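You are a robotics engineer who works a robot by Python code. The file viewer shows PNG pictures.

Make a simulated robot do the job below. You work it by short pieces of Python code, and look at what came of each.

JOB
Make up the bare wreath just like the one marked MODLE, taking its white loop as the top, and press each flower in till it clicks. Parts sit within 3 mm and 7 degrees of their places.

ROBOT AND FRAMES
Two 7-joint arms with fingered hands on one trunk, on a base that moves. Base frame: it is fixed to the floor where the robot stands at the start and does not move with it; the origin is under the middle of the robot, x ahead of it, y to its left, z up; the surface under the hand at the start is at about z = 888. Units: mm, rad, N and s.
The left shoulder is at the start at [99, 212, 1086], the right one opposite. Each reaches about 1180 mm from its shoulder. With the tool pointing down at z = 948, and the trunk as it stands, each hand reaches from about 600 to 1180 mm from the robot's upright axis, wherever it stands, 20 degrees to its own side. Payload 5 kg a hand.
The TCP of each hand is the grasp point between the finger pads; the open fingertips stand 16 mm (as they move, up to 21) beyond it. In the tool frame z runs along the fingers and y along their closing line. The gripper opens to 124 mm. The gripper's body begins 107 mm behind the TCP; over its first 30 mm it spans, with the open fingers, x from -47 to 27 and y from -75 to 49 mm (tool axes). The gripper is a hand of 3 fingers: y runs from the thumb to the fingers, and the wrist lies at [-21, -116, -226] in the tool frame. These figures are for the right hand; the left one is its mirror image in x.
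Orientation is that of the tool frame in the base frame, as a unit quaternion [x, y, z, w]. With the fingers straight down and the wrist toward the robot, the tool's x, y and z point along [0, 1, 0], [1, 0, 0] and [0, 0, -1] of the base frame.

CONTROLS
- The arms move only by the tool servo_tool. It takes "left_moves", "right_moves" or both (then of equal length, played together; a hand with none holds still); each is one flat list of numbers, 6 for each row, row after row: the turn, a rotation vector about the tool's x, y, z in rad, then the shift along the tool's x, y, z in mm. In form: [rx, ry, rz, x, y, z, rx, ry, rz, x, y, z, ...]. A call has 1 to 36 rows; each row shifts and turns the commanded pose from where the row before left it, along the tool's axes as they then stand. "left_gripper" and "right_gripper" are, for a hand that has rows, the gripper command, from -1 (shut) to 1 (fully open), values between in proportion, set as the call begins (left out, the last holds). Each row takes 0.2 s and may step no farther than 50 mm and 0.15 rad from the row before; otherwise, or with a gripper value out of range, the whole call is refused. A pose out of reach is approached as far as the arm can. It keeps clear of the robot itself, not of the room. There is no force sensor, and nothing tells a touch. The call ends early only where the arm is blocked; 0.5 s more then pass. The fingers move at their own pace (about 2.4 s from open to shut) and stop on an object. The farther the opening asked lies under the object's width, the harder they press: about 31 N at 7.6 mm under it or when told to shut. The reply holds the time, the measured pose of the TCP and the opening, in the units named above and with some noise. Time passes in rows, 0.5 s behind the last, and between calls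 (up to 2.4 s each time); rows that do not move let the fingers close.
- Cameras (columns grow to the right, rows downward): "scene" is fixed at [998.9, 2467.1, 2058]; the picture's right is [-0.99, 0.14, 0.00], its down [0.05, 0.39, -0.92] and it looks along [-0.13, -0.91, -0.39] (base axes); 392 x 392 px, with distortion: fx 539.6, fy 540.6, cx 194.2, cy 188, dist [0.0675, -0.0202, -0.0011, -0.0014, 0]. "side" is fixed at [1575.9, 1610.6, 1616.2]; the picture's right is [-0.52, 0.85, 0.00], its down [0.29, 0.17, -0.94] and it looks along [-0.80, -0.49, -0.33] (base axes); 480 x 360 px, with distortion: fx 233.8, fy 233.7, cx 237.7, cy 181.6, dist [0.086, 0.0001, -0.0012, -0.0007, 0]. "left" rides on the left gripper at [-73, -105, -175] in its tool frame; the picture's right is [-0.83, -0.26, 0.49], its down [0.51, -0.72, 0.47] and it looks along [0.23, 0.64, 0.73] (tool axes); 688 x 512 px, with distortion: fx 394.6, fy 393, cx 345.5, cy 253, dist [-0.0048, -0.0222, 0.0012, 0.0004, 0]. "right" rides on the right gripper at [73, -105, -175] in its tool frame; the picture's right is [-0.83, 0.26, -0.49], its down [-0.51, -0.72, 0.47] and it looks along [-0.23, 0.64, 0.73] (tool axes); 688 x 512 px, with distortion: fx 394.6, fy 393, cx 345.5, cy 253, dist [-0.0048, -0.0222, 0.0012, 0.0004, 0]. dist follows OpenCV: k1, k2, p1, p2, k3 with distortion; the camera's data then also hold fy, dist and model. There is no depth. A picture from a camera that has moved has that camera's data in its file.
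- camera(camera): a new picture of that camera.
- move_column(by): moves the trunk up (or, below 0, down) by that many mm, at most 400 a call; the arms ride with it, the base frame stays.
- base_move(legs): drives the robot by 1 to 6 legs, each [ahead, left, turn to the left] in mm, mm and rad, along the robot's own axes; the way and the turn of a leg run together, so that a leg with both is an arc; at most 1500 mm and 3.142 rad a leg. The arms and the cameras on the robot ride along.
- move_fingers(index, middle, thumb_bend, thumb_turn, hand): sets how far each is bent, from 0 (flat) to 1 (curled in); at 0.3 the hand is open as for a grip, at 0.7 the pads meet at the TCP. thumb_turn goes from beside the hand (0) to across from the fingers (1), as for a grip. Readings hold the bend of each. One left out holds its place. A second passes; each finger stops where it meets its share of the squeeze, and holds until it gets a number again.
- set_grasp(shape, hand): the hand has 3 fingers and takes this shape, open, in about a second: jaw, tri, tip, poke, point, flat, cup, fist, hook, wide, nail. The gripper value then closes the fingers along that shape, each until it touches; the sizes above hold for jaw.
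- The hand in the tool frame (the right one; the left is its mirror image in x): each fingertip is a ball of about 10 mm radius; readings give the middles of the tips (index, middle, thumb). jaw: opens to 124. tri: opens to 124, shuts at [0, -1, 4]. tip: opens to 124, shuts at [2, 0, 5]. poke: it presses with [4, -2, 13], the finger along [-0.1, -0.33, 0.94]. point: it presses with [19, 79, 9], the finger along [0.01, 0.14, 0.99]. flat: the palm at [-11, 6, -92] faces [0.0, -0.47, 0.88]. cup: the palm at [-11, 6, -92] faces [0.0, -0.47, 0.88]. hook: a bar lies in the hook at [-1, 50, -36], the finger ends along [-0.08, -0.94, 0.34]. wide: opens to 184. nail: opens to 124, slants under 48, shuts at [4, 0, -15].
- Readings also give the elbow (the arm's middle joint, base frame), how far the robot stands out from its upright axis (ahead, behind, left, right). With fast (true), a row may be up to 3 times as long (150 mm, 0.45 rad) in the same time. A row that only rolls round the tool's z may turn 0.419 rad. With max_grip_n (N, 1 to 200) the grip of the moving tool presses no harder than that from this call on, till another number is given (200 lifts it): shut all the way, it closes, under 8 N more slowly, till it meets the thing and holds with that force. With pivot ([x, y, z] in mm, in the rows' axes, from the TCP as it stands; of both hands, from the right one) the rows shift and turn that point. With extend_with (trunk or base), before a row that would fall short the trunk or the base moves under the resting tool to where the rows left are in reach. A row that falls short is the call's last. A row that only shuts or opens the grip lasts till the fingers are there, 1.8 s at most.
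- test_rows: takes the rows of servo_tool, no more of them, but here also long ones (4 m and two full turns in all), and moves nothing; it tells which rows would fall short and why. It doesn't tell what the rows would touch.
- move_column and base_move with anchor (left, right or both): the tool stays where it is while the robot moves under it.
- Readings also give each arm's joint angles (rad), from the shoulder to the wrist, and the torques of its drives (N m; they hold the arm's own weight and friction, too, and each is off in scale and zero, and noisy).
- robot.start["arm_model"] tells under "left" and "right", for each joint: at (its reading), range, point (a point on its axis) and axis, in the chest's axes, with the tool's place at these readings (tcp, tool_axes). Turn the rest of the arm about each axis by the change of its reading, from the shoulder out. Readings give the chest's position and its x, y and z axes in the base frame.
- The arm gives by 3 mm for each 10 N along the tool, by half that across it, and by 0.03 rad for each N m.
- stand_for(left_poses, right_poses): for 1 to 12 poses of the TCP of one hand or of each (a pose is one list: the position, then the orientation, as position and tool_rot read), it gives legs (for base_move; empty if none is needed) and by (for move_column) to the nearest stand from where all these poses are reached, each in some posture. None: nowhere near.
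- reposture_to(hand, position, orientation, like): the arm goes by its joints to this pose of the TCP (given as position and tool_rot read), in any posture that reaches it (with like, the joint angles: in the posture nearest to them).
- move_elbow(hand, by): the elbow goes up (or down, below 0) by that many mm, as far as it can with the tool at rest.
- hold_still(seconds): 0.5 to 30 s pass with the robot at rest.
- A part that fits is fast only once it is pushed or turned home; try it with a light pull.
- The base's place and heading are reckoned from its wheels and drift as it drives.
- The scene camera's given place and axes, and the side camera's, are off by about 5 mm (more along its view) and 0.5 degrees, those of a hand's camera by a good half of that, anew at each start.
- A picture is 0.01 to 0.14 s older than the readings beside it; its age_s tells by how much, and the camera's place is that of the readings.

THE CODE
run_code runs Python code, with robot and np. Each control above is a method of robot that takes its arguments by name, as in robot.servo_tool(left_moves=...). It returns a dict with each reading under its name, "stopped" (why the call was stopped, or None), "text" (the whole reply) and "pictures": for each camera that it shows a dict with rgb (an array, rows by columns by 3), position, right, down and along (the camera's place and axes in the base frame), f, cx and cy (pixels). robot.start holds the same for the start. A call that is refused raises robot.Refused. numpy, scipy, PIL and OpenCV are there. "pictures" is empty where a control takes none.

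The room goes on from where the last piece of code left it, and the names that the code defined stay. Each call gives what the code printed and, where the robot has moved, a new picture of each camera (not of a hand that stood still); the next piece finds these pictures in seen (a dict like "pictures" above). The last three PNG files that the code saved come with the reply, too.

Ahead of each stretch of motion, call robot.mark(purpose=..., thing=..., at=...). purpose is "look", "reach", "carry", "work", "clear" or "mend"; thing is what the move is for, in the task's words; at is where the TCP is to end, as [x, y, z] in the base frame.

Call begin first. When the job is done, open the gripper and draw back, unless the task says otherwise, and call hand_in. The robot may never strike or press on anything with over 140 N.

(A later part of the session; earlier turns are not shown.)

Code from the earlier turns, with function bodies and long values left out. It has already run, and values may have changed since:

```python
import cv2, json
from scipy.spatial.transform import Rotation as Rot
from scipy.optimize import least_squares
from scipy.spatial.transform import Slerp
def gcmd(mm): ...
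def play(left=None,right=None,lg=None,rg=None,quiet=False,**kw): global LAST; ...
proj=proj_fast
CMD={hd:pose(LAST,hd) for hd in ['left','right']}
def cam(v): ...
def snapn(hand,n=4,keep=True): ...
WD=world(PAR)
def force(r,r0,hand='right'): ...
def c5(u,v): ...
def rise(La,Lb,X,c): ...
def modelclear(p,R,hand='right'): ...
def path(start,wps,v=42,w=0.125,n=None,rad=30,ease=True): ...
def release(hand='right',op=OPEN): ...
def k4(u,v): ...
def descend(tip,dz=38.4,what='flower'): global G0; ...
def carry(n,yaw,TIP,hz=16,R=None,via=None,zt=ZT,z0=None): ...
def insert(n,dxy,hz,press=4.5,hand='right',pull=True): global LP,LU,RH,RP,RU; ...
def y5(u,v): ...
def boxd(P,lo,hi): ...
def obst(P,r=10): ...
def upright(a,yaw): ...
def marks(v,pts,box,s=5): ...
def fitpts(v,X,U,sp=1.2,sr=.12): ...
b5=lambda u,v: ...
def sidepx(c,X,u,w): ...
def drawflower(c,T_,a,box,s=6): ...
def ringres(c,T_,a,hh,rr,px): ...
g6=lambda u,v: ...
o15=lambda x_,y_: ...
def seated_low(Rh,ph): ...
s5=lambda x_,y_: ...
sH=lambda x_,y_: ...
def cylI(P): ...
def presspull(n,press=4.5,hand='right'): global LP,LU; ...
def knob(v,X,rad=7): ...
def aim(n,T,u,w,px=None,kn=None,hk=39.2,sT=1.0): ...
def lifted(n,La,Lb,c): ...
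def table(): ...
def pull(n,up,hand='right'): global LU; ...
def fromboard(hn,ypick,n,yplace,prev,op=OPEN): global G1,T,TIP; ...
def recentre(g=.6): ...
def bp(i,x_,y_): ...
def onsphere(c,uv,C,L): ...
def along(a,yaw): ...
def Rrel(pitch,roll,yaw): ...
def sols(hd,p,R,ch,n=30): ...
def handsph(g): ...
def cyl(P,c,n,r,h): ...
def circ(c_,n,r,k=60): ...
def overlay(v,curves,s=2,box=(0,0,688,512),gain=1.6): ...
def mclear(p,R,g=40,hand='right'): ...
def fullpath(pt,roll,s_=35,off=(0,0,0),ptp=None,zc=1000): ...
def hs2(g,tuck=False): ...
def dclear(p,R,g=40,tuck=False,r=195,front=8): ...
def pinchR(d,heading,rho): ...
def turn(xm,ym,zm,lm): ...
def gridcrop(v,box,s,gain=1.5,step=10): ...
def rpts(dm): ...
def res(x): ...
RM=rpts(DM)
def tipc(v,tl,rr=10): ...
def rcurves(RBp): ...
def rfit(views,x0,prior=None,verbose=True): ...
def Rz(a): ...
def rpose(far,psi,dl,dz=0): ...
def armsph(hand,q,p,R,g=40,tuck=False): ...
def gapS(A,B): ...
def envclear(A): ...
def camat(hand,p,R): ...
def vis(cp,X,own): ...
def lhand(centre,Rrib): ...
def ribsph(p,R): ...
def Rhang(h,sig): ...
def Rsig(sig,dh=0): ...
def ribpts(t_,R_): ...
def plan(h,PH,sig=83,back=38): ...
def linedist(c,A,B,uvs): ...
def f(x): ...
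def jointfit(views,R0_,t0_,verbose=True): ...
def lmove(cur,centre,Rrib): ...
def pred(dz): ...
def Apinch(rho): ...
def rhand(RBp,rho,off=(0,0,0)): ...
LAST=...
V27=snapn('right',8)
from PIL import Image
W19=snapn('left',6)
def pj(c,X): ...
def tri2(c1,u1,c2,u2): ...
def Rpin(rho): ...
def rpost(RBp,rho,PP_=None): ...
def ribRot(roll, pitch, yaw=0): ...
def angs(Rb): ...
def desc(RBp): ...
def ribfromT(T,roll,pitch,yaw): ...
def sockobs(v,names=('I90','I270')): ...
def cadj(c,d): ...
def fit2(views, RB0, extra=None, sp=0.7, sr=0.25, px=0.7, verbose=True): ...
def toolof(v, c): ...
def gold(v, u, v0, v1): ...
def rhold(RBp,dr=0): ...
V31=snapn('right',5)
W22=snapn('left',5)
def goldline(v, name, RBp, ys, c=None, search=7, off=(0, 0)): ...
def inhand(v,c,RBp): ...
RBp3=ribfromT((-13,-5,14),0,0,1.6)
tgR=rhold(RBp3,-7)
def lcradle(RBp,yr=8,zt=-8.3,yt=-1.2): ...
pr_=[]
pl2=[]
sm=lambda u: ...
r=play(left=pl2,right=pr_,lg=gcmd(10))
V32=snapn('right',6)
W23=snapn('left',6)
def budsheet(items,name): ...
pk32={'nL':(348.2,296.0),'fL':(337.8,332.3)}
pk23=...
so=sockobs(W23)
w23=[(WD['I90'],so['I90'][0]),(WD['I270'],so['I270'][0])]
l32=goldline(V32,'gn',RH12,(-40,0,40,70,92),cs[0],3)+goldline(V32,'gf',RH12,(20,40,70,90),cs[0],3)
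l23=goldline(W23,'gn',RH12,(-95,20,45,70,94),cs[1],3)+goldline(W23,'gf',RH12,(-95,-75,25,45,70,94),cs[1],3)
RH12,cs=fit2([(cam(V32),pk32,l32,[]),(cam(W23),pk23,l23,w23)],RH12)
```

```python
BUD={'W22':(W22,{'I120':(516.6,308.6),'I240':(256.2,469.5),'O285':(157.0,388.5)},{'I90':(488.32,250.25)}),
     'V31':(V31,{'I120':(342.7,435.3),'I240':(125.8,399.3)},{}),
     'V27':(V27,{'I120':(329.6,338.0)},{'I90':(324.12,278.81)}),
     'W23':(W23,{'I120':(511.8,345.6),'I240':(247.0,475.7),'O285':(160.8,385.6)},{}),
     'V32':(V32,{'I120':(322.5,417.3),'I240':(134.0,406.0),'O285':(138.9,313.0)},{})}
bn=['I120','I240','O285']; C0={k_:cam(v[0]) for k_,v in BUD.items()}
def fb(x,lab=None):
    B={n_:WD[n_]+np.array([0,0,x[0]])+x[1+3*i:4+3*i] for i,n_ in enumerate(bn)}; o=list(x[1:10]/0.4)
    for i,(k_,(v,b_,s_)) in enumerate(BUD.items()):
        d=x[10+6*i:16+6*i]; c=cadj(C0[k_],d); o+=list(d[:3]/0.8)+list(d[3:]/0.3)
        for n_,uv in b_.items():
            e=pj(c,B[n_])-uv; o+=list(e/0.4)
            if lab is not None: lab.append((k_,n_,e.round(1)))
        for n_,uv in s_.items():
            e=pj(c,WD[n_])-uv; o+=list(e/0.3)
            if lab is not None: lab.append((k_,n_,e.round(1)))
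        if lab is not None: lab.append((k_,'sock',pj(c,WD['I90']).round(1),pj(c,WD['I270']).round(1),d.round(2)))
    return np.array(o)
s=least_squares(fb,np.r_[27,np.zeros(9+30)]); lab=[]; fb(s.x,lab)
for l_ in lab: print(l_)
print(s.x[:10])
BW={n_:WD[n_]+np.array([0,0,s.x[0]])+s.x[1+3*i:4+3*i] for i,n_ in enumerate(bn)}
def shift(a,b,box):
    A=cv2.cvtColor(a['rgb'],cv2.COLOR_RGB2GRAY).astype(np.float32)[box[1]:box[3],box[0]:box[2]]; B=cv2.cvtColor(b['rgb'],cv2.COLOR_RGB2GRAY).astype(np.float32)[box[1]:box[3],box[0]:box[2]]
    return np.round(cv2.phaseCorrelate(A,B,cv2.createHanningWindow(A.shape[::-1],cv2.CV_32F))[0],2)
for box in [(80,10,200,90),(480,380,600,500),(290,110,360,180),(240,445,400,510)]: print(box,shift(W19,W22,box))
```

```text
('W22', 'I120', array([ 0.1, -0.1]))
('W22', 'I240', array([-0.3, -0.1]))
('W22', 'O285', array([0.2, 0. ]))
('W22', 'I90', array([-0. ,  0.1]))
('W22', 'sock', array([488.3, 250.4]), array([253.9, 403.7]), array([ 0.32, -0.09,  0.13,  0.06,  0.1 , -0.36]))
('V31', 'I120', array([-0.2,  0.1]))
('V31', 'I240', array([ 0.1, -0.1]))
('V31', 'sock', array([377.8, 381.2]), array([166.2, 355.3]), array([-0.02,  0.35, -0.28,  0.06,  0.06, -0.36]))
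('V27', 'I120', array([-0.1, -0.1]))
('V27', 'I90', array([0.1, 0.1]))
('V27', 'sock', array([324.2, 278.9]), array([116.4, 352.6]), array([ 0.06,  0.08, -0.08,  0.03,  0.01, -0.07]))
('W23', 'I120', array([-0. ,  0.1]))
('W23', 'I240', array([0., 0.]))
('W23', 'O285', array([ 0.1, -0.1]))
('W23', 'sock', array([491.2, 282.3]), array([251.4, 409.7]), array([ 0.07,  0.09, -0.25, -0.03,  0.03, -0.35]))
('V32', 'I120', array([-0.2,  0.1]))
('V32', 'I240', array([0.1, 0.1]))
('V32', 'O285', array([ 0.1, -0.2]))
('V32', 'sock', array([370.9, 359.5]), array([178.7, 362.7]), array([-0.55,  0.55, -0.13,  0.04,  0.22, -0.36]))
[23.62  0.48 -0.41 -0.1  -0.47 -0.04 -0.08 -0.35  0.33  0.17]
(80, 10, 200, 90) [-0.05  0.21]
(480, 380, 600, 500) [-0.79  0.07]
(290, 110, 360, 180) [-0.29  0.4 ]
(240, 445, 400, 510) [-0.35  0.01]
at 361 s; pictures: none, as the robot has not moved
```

```python
def budw(d): return [(BW[n_],np.array(uv)) for n_,uv in d.items()]
RH12,cs=fit2([(cam(V32),pk32,l32,budw(BUD['V32'][1])),(cam(W23),pk23,l23,budw(BUD['W23'][1]))],RH12,sr=0.35)
pe,Re=inhand(V32,cs[0],RH12); pl_,Rl_=inhand(W23,cs[1],RH12)
def ov2(v,c,RBp,box,s,gain=1.5,socks=True):
    im=np.clip(v['rgb'][box[1]:box[3],box[0]:box[2]].astype(np.float32)*gain,0,255).astype(np.uint8)
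    im=cv2.resize(im,None,fx=s,fy=s,interpolation=cv2.INTER_CUBIC)
    th=np.linspace(0,2*np.pi,49); C=np.c_[np.cos(th),np.sin(th),0*th]
    cur=[]
    if socks:
        for n_ in('I90','I270'): cur+=[(WD[n_]+C*9.1,(255,0,0)),(WD[n_]+C*4.3,(255,0,0))]
    if RBp is not None:
        t,Rb=RBp; W_=lambda P: t+np.asarray(P,float)@Rb.T
        cur.append((W_([RM['nL'],RM['fL'],RM['fR'],RM['nR'],RM['nL']]),(0,255,255)))
        for y_ in(-92,92):
            cur+=[(W_(C*5.7+[0,y_,-32.7]),(0,255,0)),(W_(C*2.7+[0,y_,-47.5]),(0,255,0)),(W_([[0,y_,-3.6],[0,y_,-50.2]]),(0,255,0))]
    for X,col in cur:
        X=np.concatenate([np.linspace(X[i],X[i+1],6 if len(X)<10 else 2) for i in range(len(X)-1)])
        q=(np.asarray(proj(c,X))-np.array(box[:2])+0.5)*s-0.5
        cv2.polylines(im,[np.round(q*16).astype(np.int32)],False,col,1,cv2.LINE_AA,4)
    return im
Image.fromarray(ov2(W23,cs[1],RH12,(170,375,290,440),10,1.7)).save('b1.png')
Image.fromarray(ov2(W23,cs[1],RH12,(450,190,540,310),8,1.3)).save('b2.png')
Image.fromarray(ov2(V32,cs[0],RH12,(300,280,400,380),8,1.3)).save('b3.png')
```

```text
[(0, 'nL', array([ 0.3, -0.2])), (0, 'fL', array([-0. ,  0.1])), (0, 'gn', np.float64(-0.4)), (0, 'gn', np.float64(0.1)), (0, 'gn', np.float64(0.1)), (0, 'gn', np.float64(0.2)), (0, 'gn', np.float64(0.1)), (0, 'gf', np.float64(-0.0)), (0, 'gf', np.float64(-0.1)), (0, 'gf', np.float64(0.0)), (0, 'gf', np.float64(-0.0)), (0, 'w', array([-0.3,  0.2])), (0, 'w', array([0.1, 0.1])), (0, 'w', array([ 0.1, -0.2])), (1, 'nR', array([-0.3, -0.3])), (1, 'fR', array([-0.6,  0.2])), (1, 'tR', array([0.5, 0.5])), (1, 'pR', array([ 0.4, -0.5])), (1, 'nL', array([ 0.9, -0.3])), (1, 'fL', array([ 0.4, -0.4])), (1, 'bfL', array([-1.8,  0.3])), (1, 'gn', np.float64(0.2)), (1, 'gn', np.float64(0.1)), (1, 'gn',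 np.float64(0.0)), (1, 'gn', np.float64(0.0)), (1, 'gn', np.float64(-0.0)), (1, 'gf', np.float64(-0.1)), (1, 'gf', np.float64(-0.1)), (1, 'gf', np.float64(-0.2)), (1, 'gf', np.float64(-0.3)), (1, 'gf', np.float64(-0.2)), (1, 'gf', np.float64(-0.3)), (1, 'w', array([-0., -0.])), (1, 'w', array([0.1, 0. ])), (1, 'w', array([ 0. , -0.1]))]
centre-SEAT [-7.13 -5.92 28.53] {'yaw': np.float64(-0.6), 'pitch': np.float64(1.2), 'roll': np.float64(0.9)}  Stip-I270 [-6.81 -6.91 11.81]  Rtip-I90 [-8.87 -6.91 15.62]
cam corr [[-0.41  0.4   0.05  0.04  0.27 -0.35]
 [ 0.03  0.16 -0.21 -0.03  0.03 -0.37]]
tR sd [0.38 0.25 0.38]
tL sd [0.55 0.25 0.53]
tool-CMD [ 1.19 -0.44 -0.72] [-0.19  0.01 -0.12]
right tips in ribbon [array([-11.27,  90.  , -15.99]), array([  4.69, 161.46,   9.72]), array([ 16.91,  92.1 , -18.01])]
tool axes in ribbon [-0.02 -1.   -0.01 -0.53  0.02 -0.85  0.85 -0.02 -0.53]
tool-CMD [ 0.31 -0.08 -0.65] [-0.28 -0.31 -0.38]
left tips in ribbon [array([-13.97,   9.35, -18.01]), array([-13.42, -14.12, -16.15]), array([ 17.81,   1.93, -16.35])]
tool axes in ribbon [ 0.   -1.   -0.02 -1.   -0.   -0.02  0.02  0.02 -1.  ]
at 361 s; pictures: b1.png, b2.png, b3.png
```

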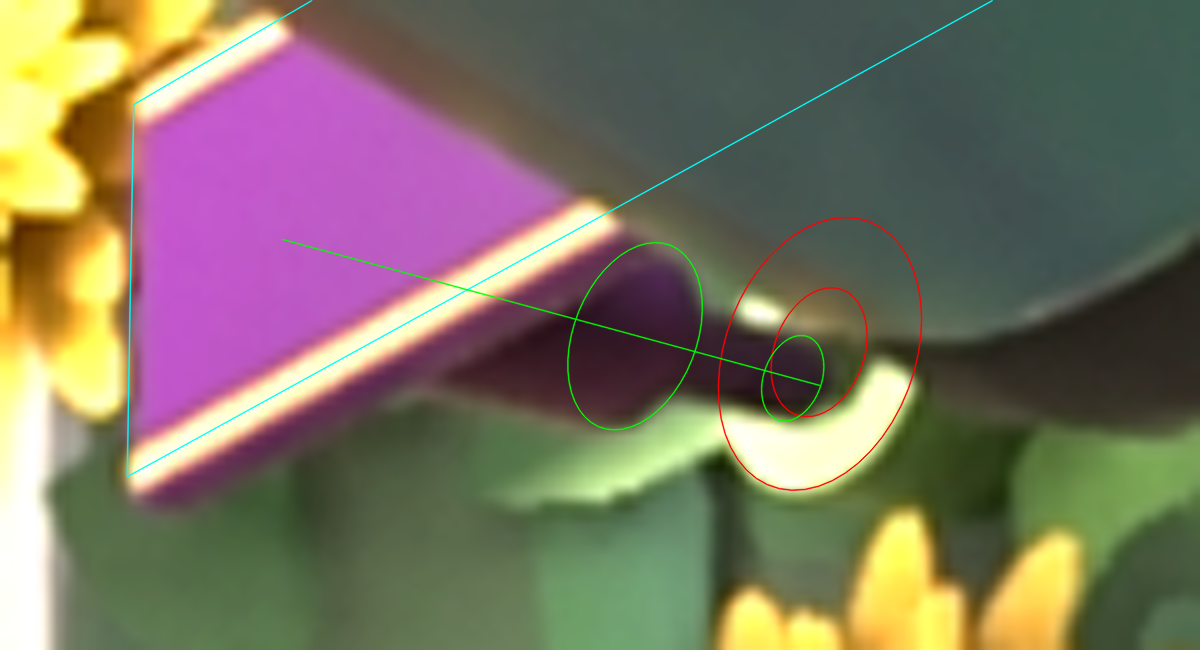

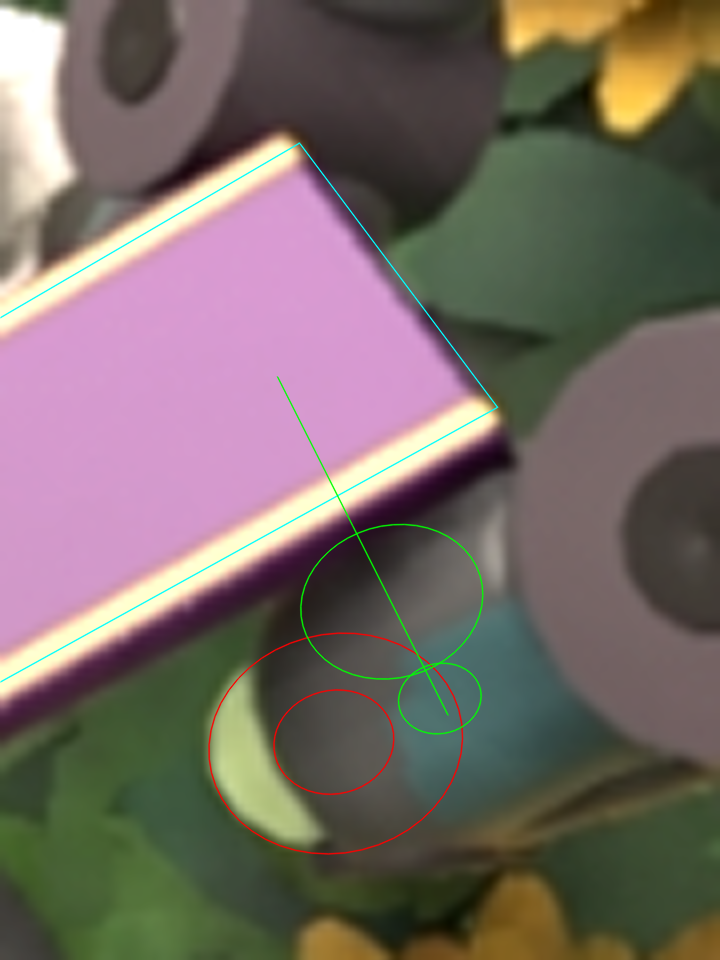

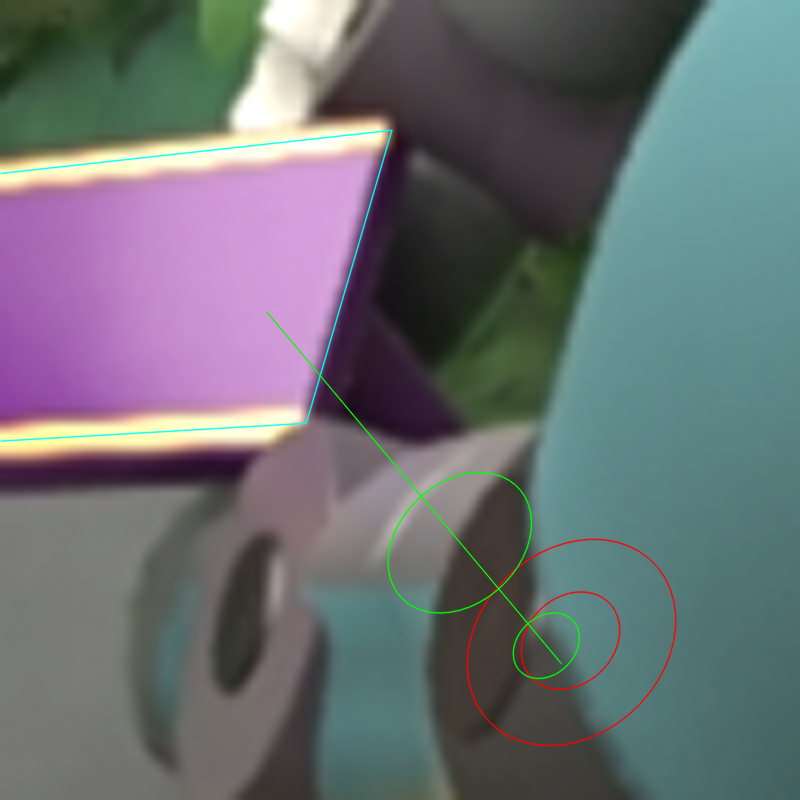

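```python
def ribtarget(hS,hR,roll=0,dS=(0,0),dR=(0,0)):
    S_=WD['I270']+np.array([dS[0],dS[1],hS]); R__=WD['I90']+np.array([dR[0],dR[1],hR])
    y=(R__-S_)/np.linalg.norm(R__-S_); x=np.cross(y,[0,0,1.]); x/=np.linalg.norm(x); z=np.cross(x,y)
    Rb=np.c_[x,y,z]@Rot.from_euler('y',-roll,degrees=True).as_matrix()
    return ((S_+R__)/2-Rb@np.array([0,0,-47.52]),Rb)
def follow(RBa,RBb,hand,rot=True):
    D=RBb[1]@RBa[1].T; p_,R_=CMD[hand]
    return RBb[0]+D@(p_-RBa[0]),(D@R_ if rot else R_)
RBt=ribtarget(6,6,0.3); desc(RBt)
tR_=follow(RH12,RBt,'right'); tL_=follow(RH12,RBt,'left',rot=False)
print(tR_[0]-CMD['right'][0],tL_[0]-CMD['left'][0])
def arc(hand,tg_,N,zlag=0.35):
    p0,R0_=CMD[hand]; sl_=Slerp([0,1],Rot.from_matrix([R0_,tg_[1]])); out=[]
    for i in range(1,N+1):
        u=sm(i/N/(1-zlag*0.6)); uz=sm((i/N-zlag)/(1-zlag))
        out.append((p0+(tg_[0]-p0)*np.array([u,u,uz]),sl_(u).as_matrix()))
    return out
robot.mark(purpose='carry',thing='SOUVENIR ribbon',at=[float(x) for x in tR_[0]])
r=play(left=arc('left',tL_,7),right=arc('right',tR_,7))
print(r['right_fingertips'],r['right_finger_gap'],r['left_fingertips'],r['left_finger_gap'])
V33=snapn('right',6); W24=snapn('left',6)
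Image.fromarray(gridcrop(W24,(170,375,290,440),10,gain=1.8)).save('b1.png')
Image.fromarray(np.hstack([gridcrop(W24,(450,190,540,310),7,gain=1.3),gridcrop(V33,(310,260,400,380),7,gain=1.3)])).save('b2.png')
budsheet([(v,pj(cam(v),BW[n_])) for v in (W24,V33) for n_ in ('I120','I240','O285')],'b3.png')
```

```text
centre-SEAT [ 0.25  0.   20.84] {'yaw': np.float64(-0.0), 'pitch': np.float64(0.0), 'roll': np.float64(0.3)}  Stip-I270 [-0.    0.01  6.  ]  Rtip-I90 [ 0.   -0.01  6.  ]
[ 8.59  6.19 -9.7 ] [ 7.51  6.14 -7.75]
left pos [719.9 478.2 933.8] err [-1.07  0.91 -0.06] roterr [-0.32 -0.33  0.04] gap 9.4 q [1.54, 0.97, -0.96, 2.09, 0.82, -1.46, 0.97]
right pos [722.8 385.  930. ] err [ 0.96  1.25 -0.43] roterr [-0.38 -0.18  0.03] gap 6.4 q [1.65, 0.66, -1.38, 1.96, -2.58, 0.64, -1.18]
t 363.0 stopped None
[[2.9, 12.4, 5.2], [-13.3, -3.0, -71.4], [0.3, -14.0, 3.8]] 6.4 [[-8.2, 15.3, 5.0], [15.8, 14.9, 4.7], [-0.1, -16.4, 4.0]] 9.4
at 363 s; pictures: scene, right, left, side, b1.png, b2.png, b3.png
```

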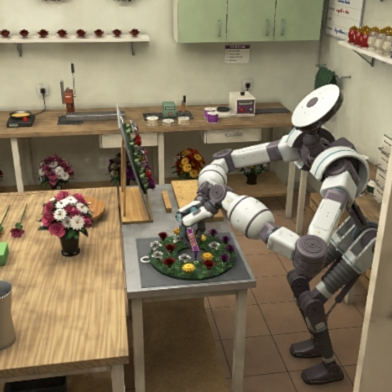

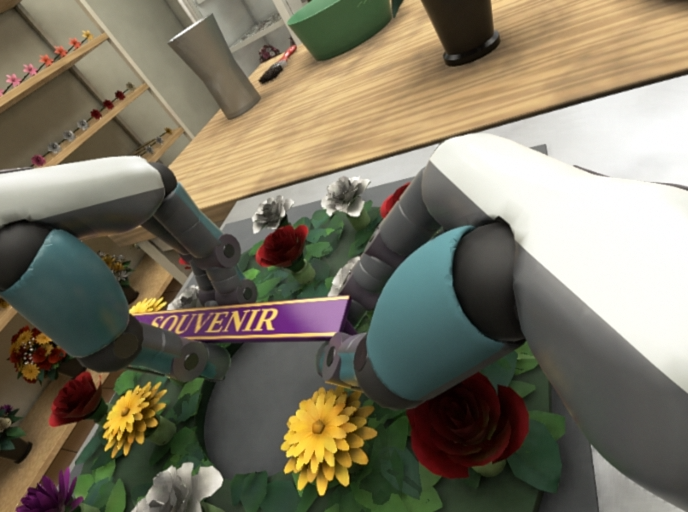

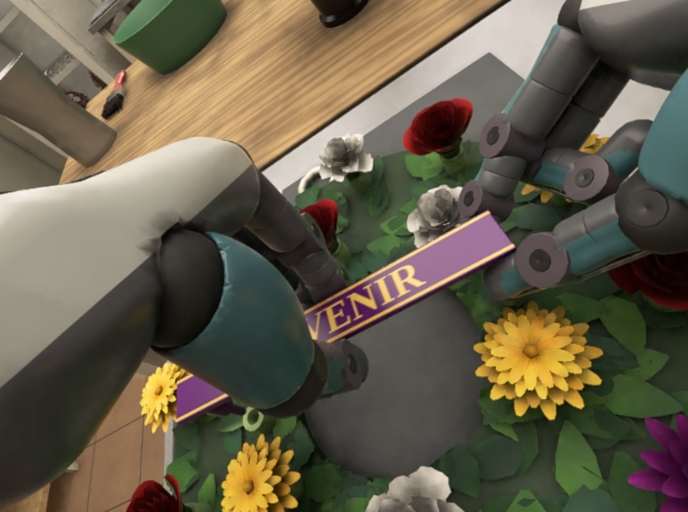

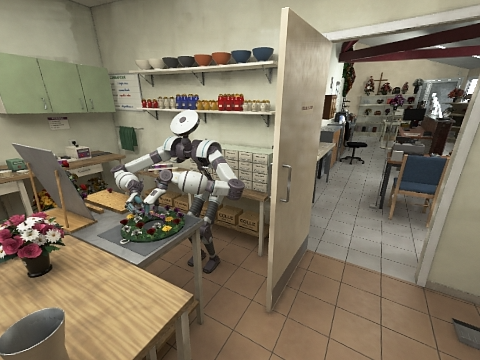

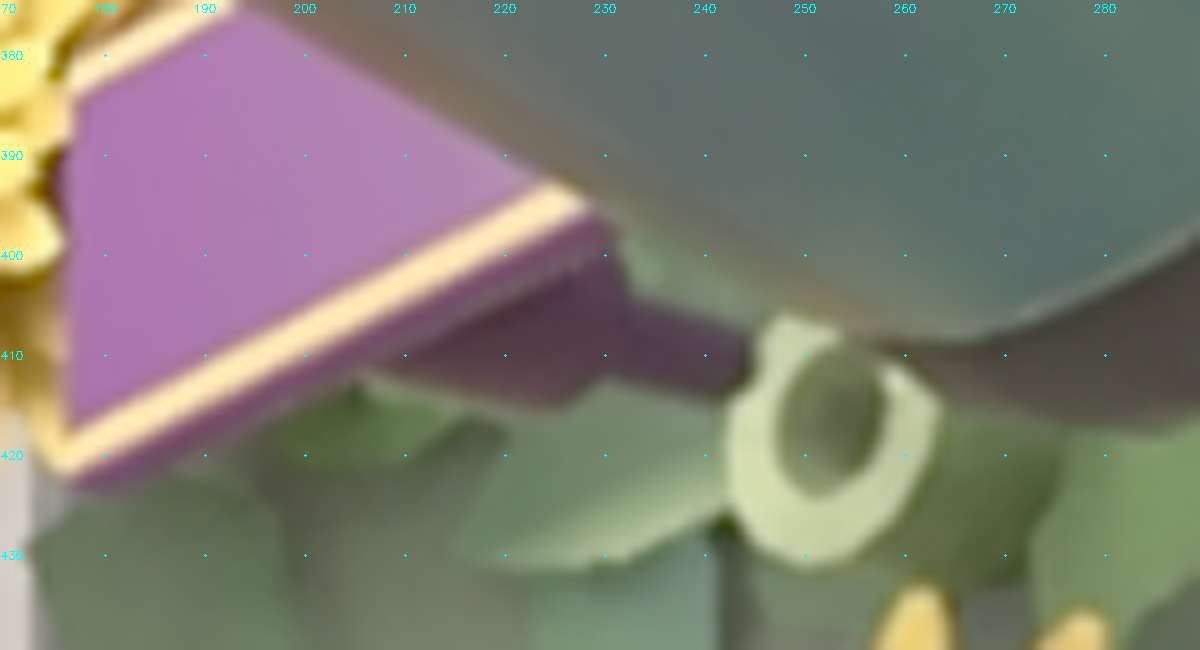

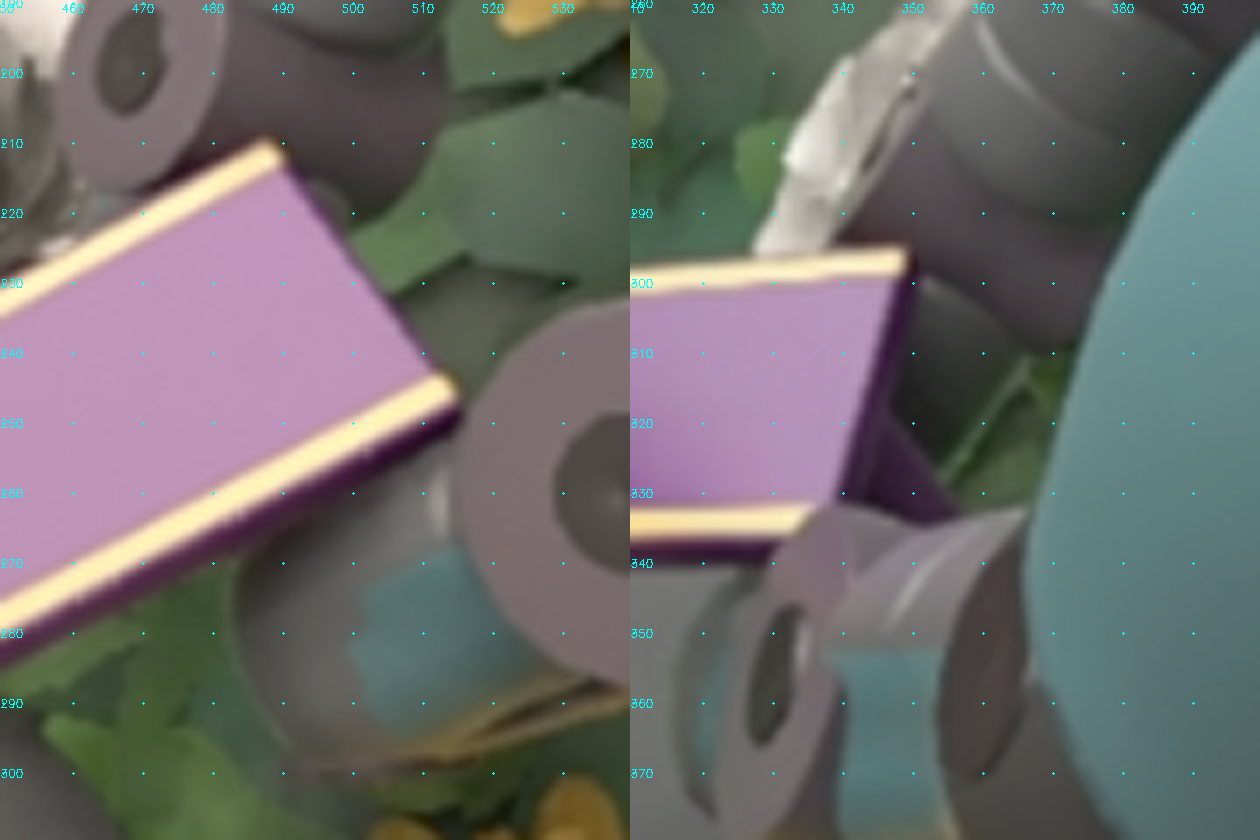

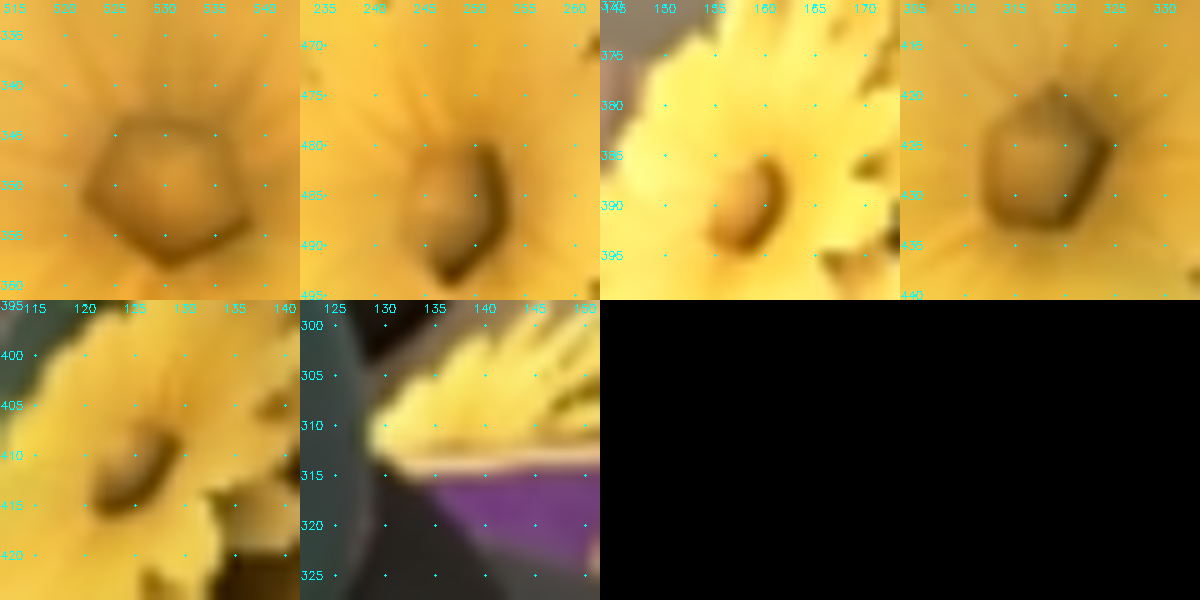

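```python
def fitboth(V,W,pkV,pkW,bV_,bW_,RB0,sockW_=(),lv=((-40,0,40,70,92),(20,40,70,90)),lw_=((-95,20,45,70,94),(-95,-75,25,45,70,94))):
    wW=budw(bW_)+[(WD[n_],np.array(uv)) for n_,uv in sockW_]
    RBn,cs=fit2([(cam(V),pkV,[],budw(bV_)),(cam(W),pkW,[],wW)],RB0,verbose=False,sr=0.35)
    lV=goldline(V,'gn',RBn,lv[0],cs[0],3)+goldline(V,'gf',RBn,lv[1],cs[0],3)
    lW=goldline(W,'gn',RBn,lw_[0],cs[1],3)+goldline(W,'gf',RBn,lw_[1],cs[1],3)
    RBn,cs=fit2([(cam(V),pkV,lV,budw(bV_)),(cam(W),pkW,lW,wW)],RBn,sr=0.35)
    inhand(V,cs[0],RBn); inhand(W,cs[1],RBn)
    return RBn,cs
so=sockobs(W24); print(so)
RH13,cs=fitboth(V33,W24,{'nL':(349.0,296.5),'fL':(338.7,332.8)},{'nR':(176.6,382.5),'fR':(175.8,420.4),'tR':(241.3,410.7),'pR':(225.5,406.8),'nL':(488.8,211.3),'fL':(513.8,244.8)},
   {'I120':(317.6,426.8),'I240':(124.9,411.6)},{'I120':(530.3,350.0),'I240':(248.2,486.3),'O285':(158.1,390.2)},RBt,sockW_=[('I270',so['I270'][0])])
Image.fromarray(ov2(W24,cs[1],RH13,(170,375,290,440),10,1.7)).save('b1.png')
```

```text
{'I90': (array([515.46, 269.59]), 0.28, array([505.41, 280.21])), 'I270': (array([252.48, 416.97]), 0.79, array([253.07, 411.38]))}
[(0, 'nL', array([0.3, 0. ])), (0, 'fL', array([-0.1,  0.6])), (0, 'gn', np.float64(-0.2)), (0, 'gn', np.float64(0.1)), (0, 'gn', np.float64(0.0)), (0, 'gn', np.float64(0.2)), (0, 'gn', np.float64(0.1)), (0, 'gf', np.float64(-0.2)), (0, 'gf', np.float64(0.0)), (0, 'gf', np.float64(-0.2)), (0, 'gf', np.float64(-0.1)), (0, 'w', array([-0. , -0.1])), (0, 'w', array([ 0. , -0.1])), (1, 'nR', array([-0.5,  0.1])), (1, 'fR', array([-0.2, -0. ])), (1, 'tR', array([0.2, 0.3])), (1, 'pR', array([ 0.6, -0.3])), (1, 'nL', array([-0.,  0.])), (1, 'fL', array([-0.3, -0.4])), (1, 'gn', np.float64(0.1)), (1, 'gn', np.float64(0.0)), (1, 'gn', np.float64(-0.0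)), (1, 'gn', np.float64(-0.1)), (1, 'gn', np.float64(-0.0)), (1, 'gf', np.float64(0.0)), (1, 'gf', np.float64(0.0)), (1, 'gf', np.float64(0.1)), (1, 'gf', np.float64(0.0)), (1, 'gf', np.float64(0.0)), (1, 'gf', np.float64(0.1)), (1, 'w', array([-0. ,  0.3])), (1, 'w', array([-0.1,  0.5])), (1, 'w', array([0.2, 0.2])), (1, 'w', array([ 0. , -0.8]))]
centre-SEAT [ 0.89 -0.17 22.17] {'yaw': np.float64(-0.6), 'pitch': np.float64(-1.4), 'roll': np.float64(-0.4)}  Stip-I270 [2.1  0.98 9.59]  Rtip-I90 [0.26 0.99 5.1 ]
cam corr [[-0.11  0.03 -0.4  -0.1   0.15 -0.36]
 [ 0.17  0.5   0.19 -0.16 -0.3  -0.51]]
tR sd [0.38 0.26 0.39]
tL sd [0.55 0.26 0.52]
tool-CMD [ 1.01 -0.48 -1.26] [-0.53 -0.07 -0.28]
right tips in ribbon [array([-11.18,  90.21, -15.81]), array([  4.28, 162.86,  13.36]), array([ 15.28,  92.51, -16.5 ])]
tool axes in ribbon [-0.03 -1.    0.01 -0.55  0.01 -0.83  0.83 -0.03 -0.55]
tool-CMD [ 0.58 -0.24  0.36] [-0.43 -0.64 -0.45]
left tips in ribbon [array([-13.36,  10.44, -16.93]), array([-12.9 , -13.55, -17.4 ]), array([ 18.37,   2.4 , -16.34])]
tool axes in ribbon [ 0.   -1.   -0.   -1.   -0.    0.03 -0.03  0.   -1.  ]
at 363 s; pictures: b1.png
```

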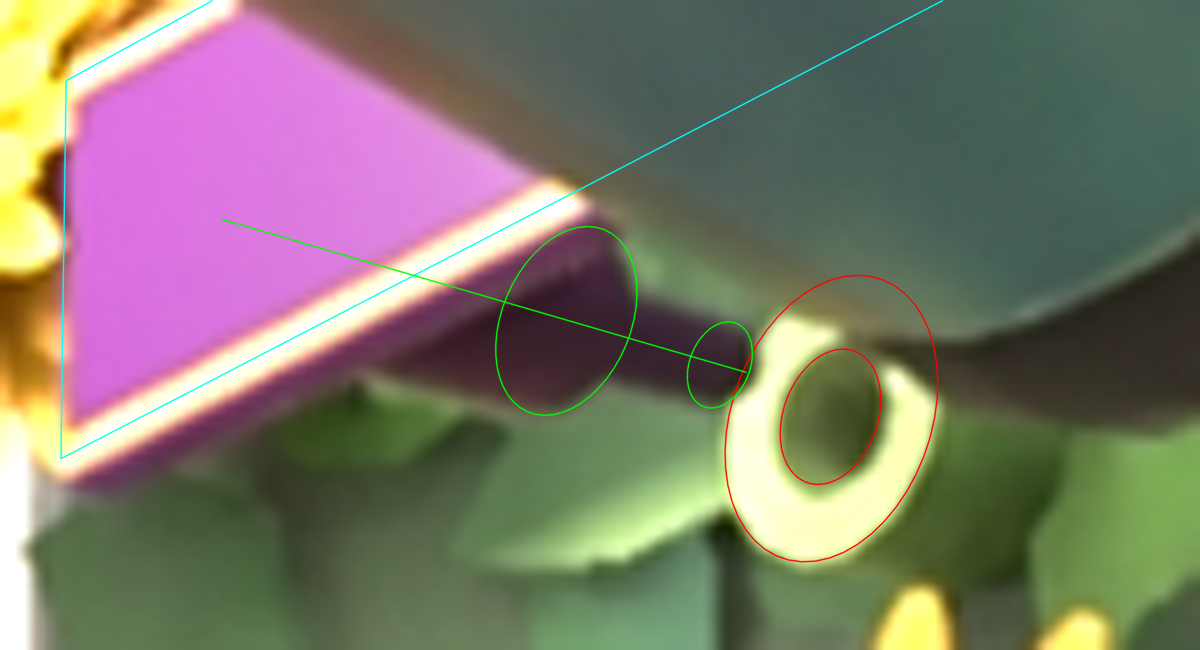

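```python
RBt=ribtarget(-3.8,-3.8,-0.2,dS=(-0.5,0.1),dR=(0,0.1)); desc(RBt)
tR_=follow(RH13,RBt,'right'); tL_=follow(RH13,RBt,'left',rot=False)
print(tR_[0]-CMD['right'][0],tL_[0]-CMD['left'][0])
robot.mark(purpose='carry',thing='SOUVENIR ribbon',at=[float(x) for x in tR_[0]])
r0=dict(LAST)
def arc2(hand,tg_,N):
    p0,R0_=CMD[hand]; sl_=Slerp([0,1],Rot.from_matrix([R0_,tg_[1]])); out=[]
    for i in range(1,N+1):
        u=sm(i/2); uz=sm((i-1)/(N-1))
        out.append((p0+(tg_[0]-p0)*np.array([u,u,uz]),sl_(sm(i/3)).as_matrix()))
    return out
r=play(left=arc2('left',tL_,8),right=arc2('right',tR_,8))
print(r['right_fingertips'],r['right_finger_gap'],r['left_fingertips'],r['left_finger_gap'])
print('force',force(r,r0,'right'),force(r,r0,'left'))
V34=snapn('right',6); W25=snapn('left',6)
Image.fromarray(gridcrop(W25,(170,375,290,440),10,gain=1.8)).save('b1.png')
Image.fromarray(np.hstack([gridcrop(W25,(450,190,540,310),7,gain=1.3),gridcrop(V34,(310,260,400,380),7,gain=1.3)])).save('b2.png')
budsheet([(v,pj(cam(v),BW[n_])) for v in (W25,V34) for n_ in ('I120','I240','O285')],'b3.png')
```

```text
centre-SEAT [-0.42  0.1  11.04] {'yaw': np.float64(0.2), 'pitch': np.float64(0.0), 'roll': np.float64(-0.2)}  Stip-I270 [-0.5   0.11 -3.8 ]  Rtip-I90 [ 0.    0.09 -3.8 ]
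[-0.12 -0.11 -8.8 ] [ -1.31  -0.07 -11.08]
left pos [719.4 477.6 922.9] err [-0.26  0.38  0.12] roterr [-0.32 -0.33  0.04] gap 8.7 q [1.52, 0.97, -0.96, 2.09, 0.8, -1.45, 0.98]
right pos [723.5 384.3 920. ] err [ 1.78  0.65 -1.63] roterr [-0.09 -0.26  0.19] gap 6.0 q [1.66, 0.66, -1.4, 1.96, -2.56, 0.63, -1.21]
t 365.1 stopped None
[[2.9, 12.4, 5.2], [-13.3, -3.0, -71.4], [0.3, -14.0, 3.8]] 6.0 [[-8.2, 15.3, 5.0], [15.8, 14.9, 4.7], [-0.1, -16.4, 4.0]] 8.7
force [ 1.98  6.37 -1.29] [-1.73 -0.93 -0.37]
at 365 s; pictures: scene, right, left, side, b1.png, b2.png, b3.png
```

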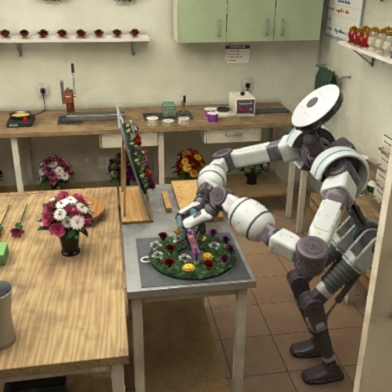

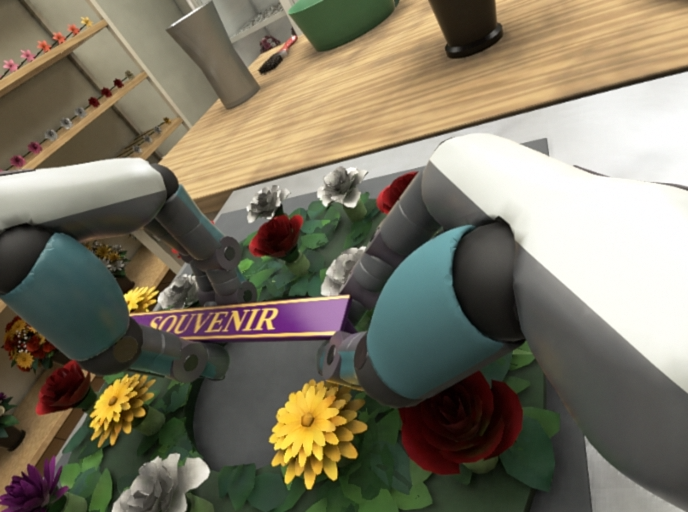

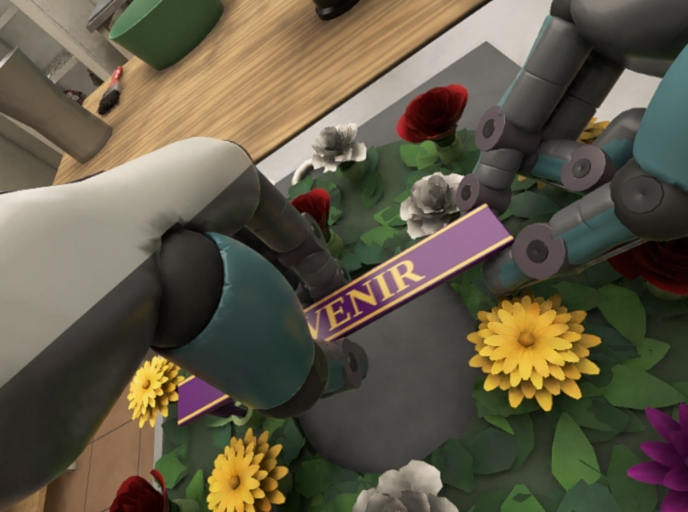

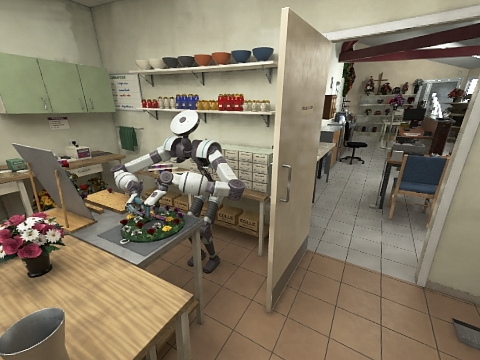

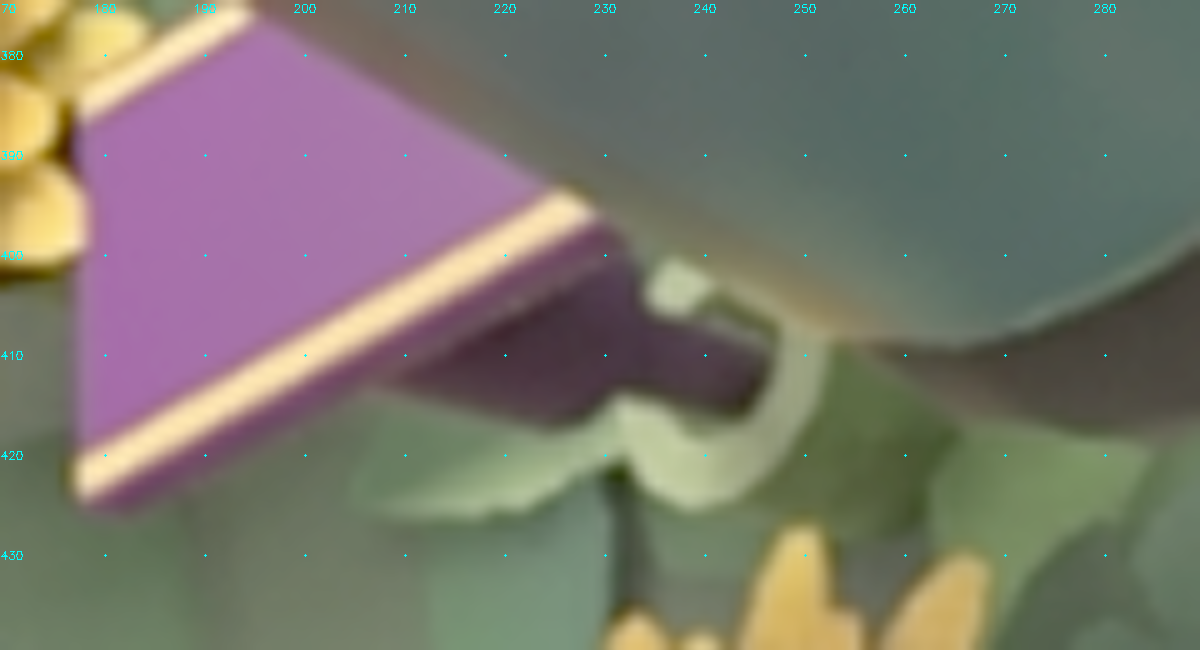

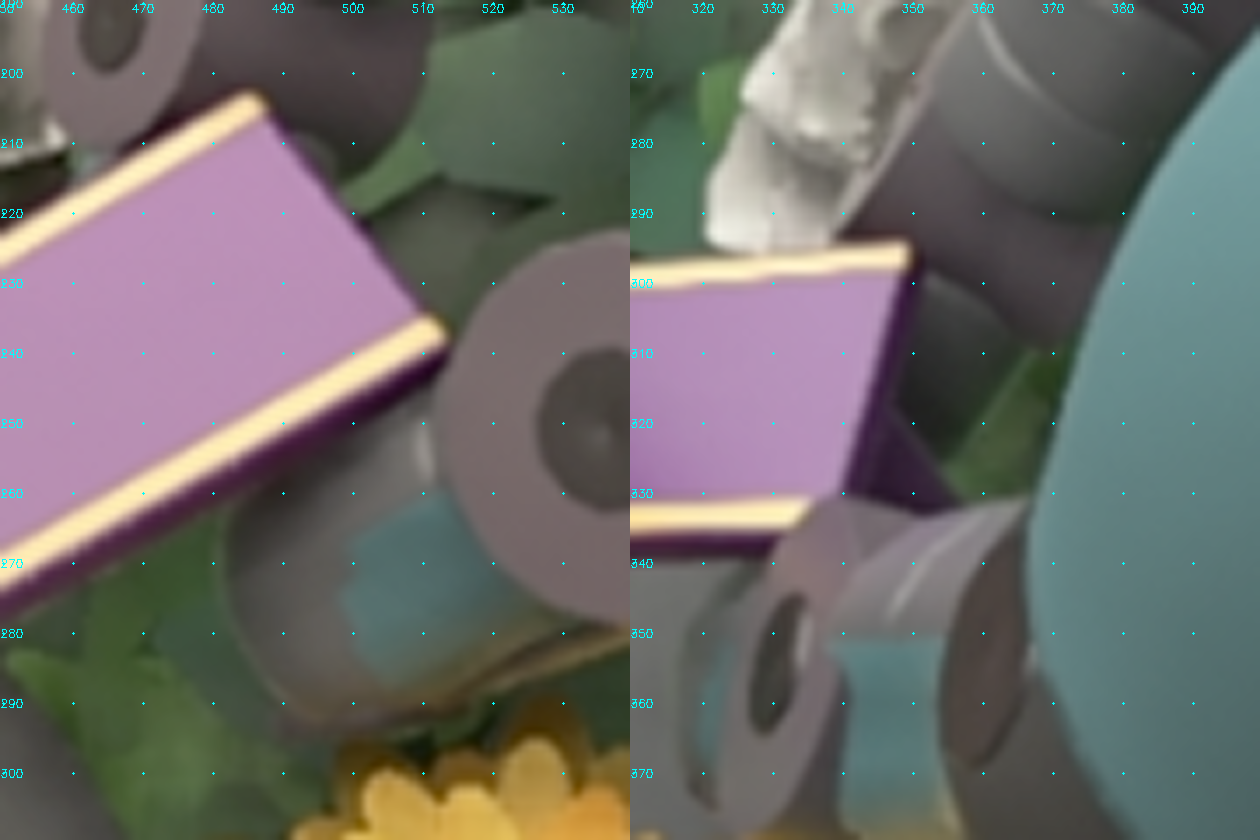

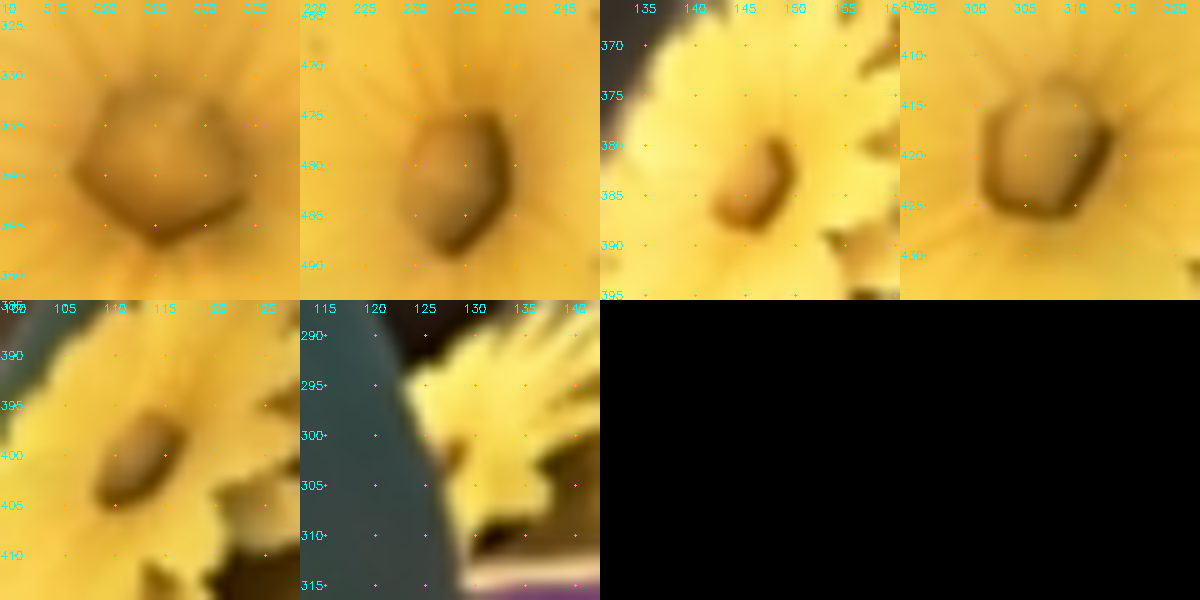

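```python
RH14,cs=fitboth(V34,W25,{'nL':(349.4,295.9)},{'nR':(177.4,385.3),'fR':(177.2,422.8),'pR':(226.5,408.8),'nL':(486.6,203.8),'fL':(512.3,236.5)},
   {'I120':(306.8,419.4),'I240':(112.5,400.6)},{'I120':(525.7,338.6),'I240':(234.3,481.6),'O285':(145.8,383.7)},RBt)
Image.fromarray(ov2(W25,cs[1],RH14,(170,375,290,440),10,1.7)).save('b1.png')
Image.fromarray(ov2(W25,cs[1],RH14,(390,80,688,360),4,1.3)).save('b2.png')
Image.fromarray(ov2(V34,cs[0],RH14,(260,230,540,490),4,1.3)).save('b3.png')
```

```text
[(0, 'nL', array([0.1, 0. ])), (0, 'gn', np.float64(0.1)), (0, 'gn', np.float64(0.2)), (0, 'gn', np.float64(0.1)), (0, 'gn', np.float64(-0.1)), (0, 'gn', np.float64(-0.0)), (0, 'gf', np.float64(-0.0)), (0, 'gf', np.float64(-0.1)), (0, 'gf', np.float64(-0.3)), (0, 'gf', np.float64(-0.1)), (0, 'w', array([-0.1, -0. ])), (0, 'w', array([ 0. , -0.1])), (1, 'nR', array([-0.8, -0.4])), (1, 'fR', array([-0.7, -0.1])), (1, 'pR', array([ 1. , -0.5])), (1, 'nL', array([-0. ,  0.2])), (1, 'fL', array([-0.2, -0.4])), (1, 'gn', np.float64(-1.8)), (1, 'gn', np.float64(0.2)), (1, 'gn', np.float64(0.1)), (1, 'gn', np.float64(0.0)), (1, 'gn', np.float64(-0.0)), (1, 'gf', np.float64(0.3)), (1, 'gf', np.float64(0.2)), (1, 'gf', np.float64(0.1)), (1, 'gf', np.float64(-0.0)), (1, 'gf', np.float64(-0.1)), (1, 'gf', np.float64(-0.1)), (1, 'w', array([-0.1,  0.2])), (1, 'w', array([ 0. , -0.1])), (1, 'w', array([ 0.1, -0.1]))]
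centre-SEAT [-0.66 -0.52 12.43] {'yaw': np.float64(0.6), 'pitch': np.float64(-0.6), 'roll': np.float64(0.3)}  Stip-I270 [-1.88 -0.05 -1.44]  Rtip-I90 [ 0.07 -0.02 -3.36]
cam corr [[-0.19 -0.06 -0.3  -0.11  0.23 -0.3 ]
 [ 0.2   0.6  -0.32  0.01 -0.   -0.37]]
tR sd [0.5  0.27 0.4 ]
tL sd [0.78 0.28 0.69]
tool-CMD [ 1.39 -0.68 -1.27] [-0.24 -0.07 -0.14]
right tips in ribbon [array([-11.22,  90.02, -16.16]), array([  4.87, 162.42,  13.27]), array([ 15.24,  92.18, -17.05])]
tool axes in ribbon [-0.03 -1.   -0.   -0.56  0.02 -0.83  0.83 -0.02 -0.56]
tool-CMD [ 0.23  0.39 -0.22] [-0.3  -0.36 -0.31]
left tips in ribbon [array([-13.26,   9.55, -18.95]), array([-13.24, -14.46, -19.03]), array([ 18.32,   0.93, -18.43])]
tool axes in ribbon [-0.02 -1.   -0.01 -1.    0.02  0.02 -0.02  0.01 -1.  ]
at 365 s; pictures: b1.png, b2.png, b3.png
```

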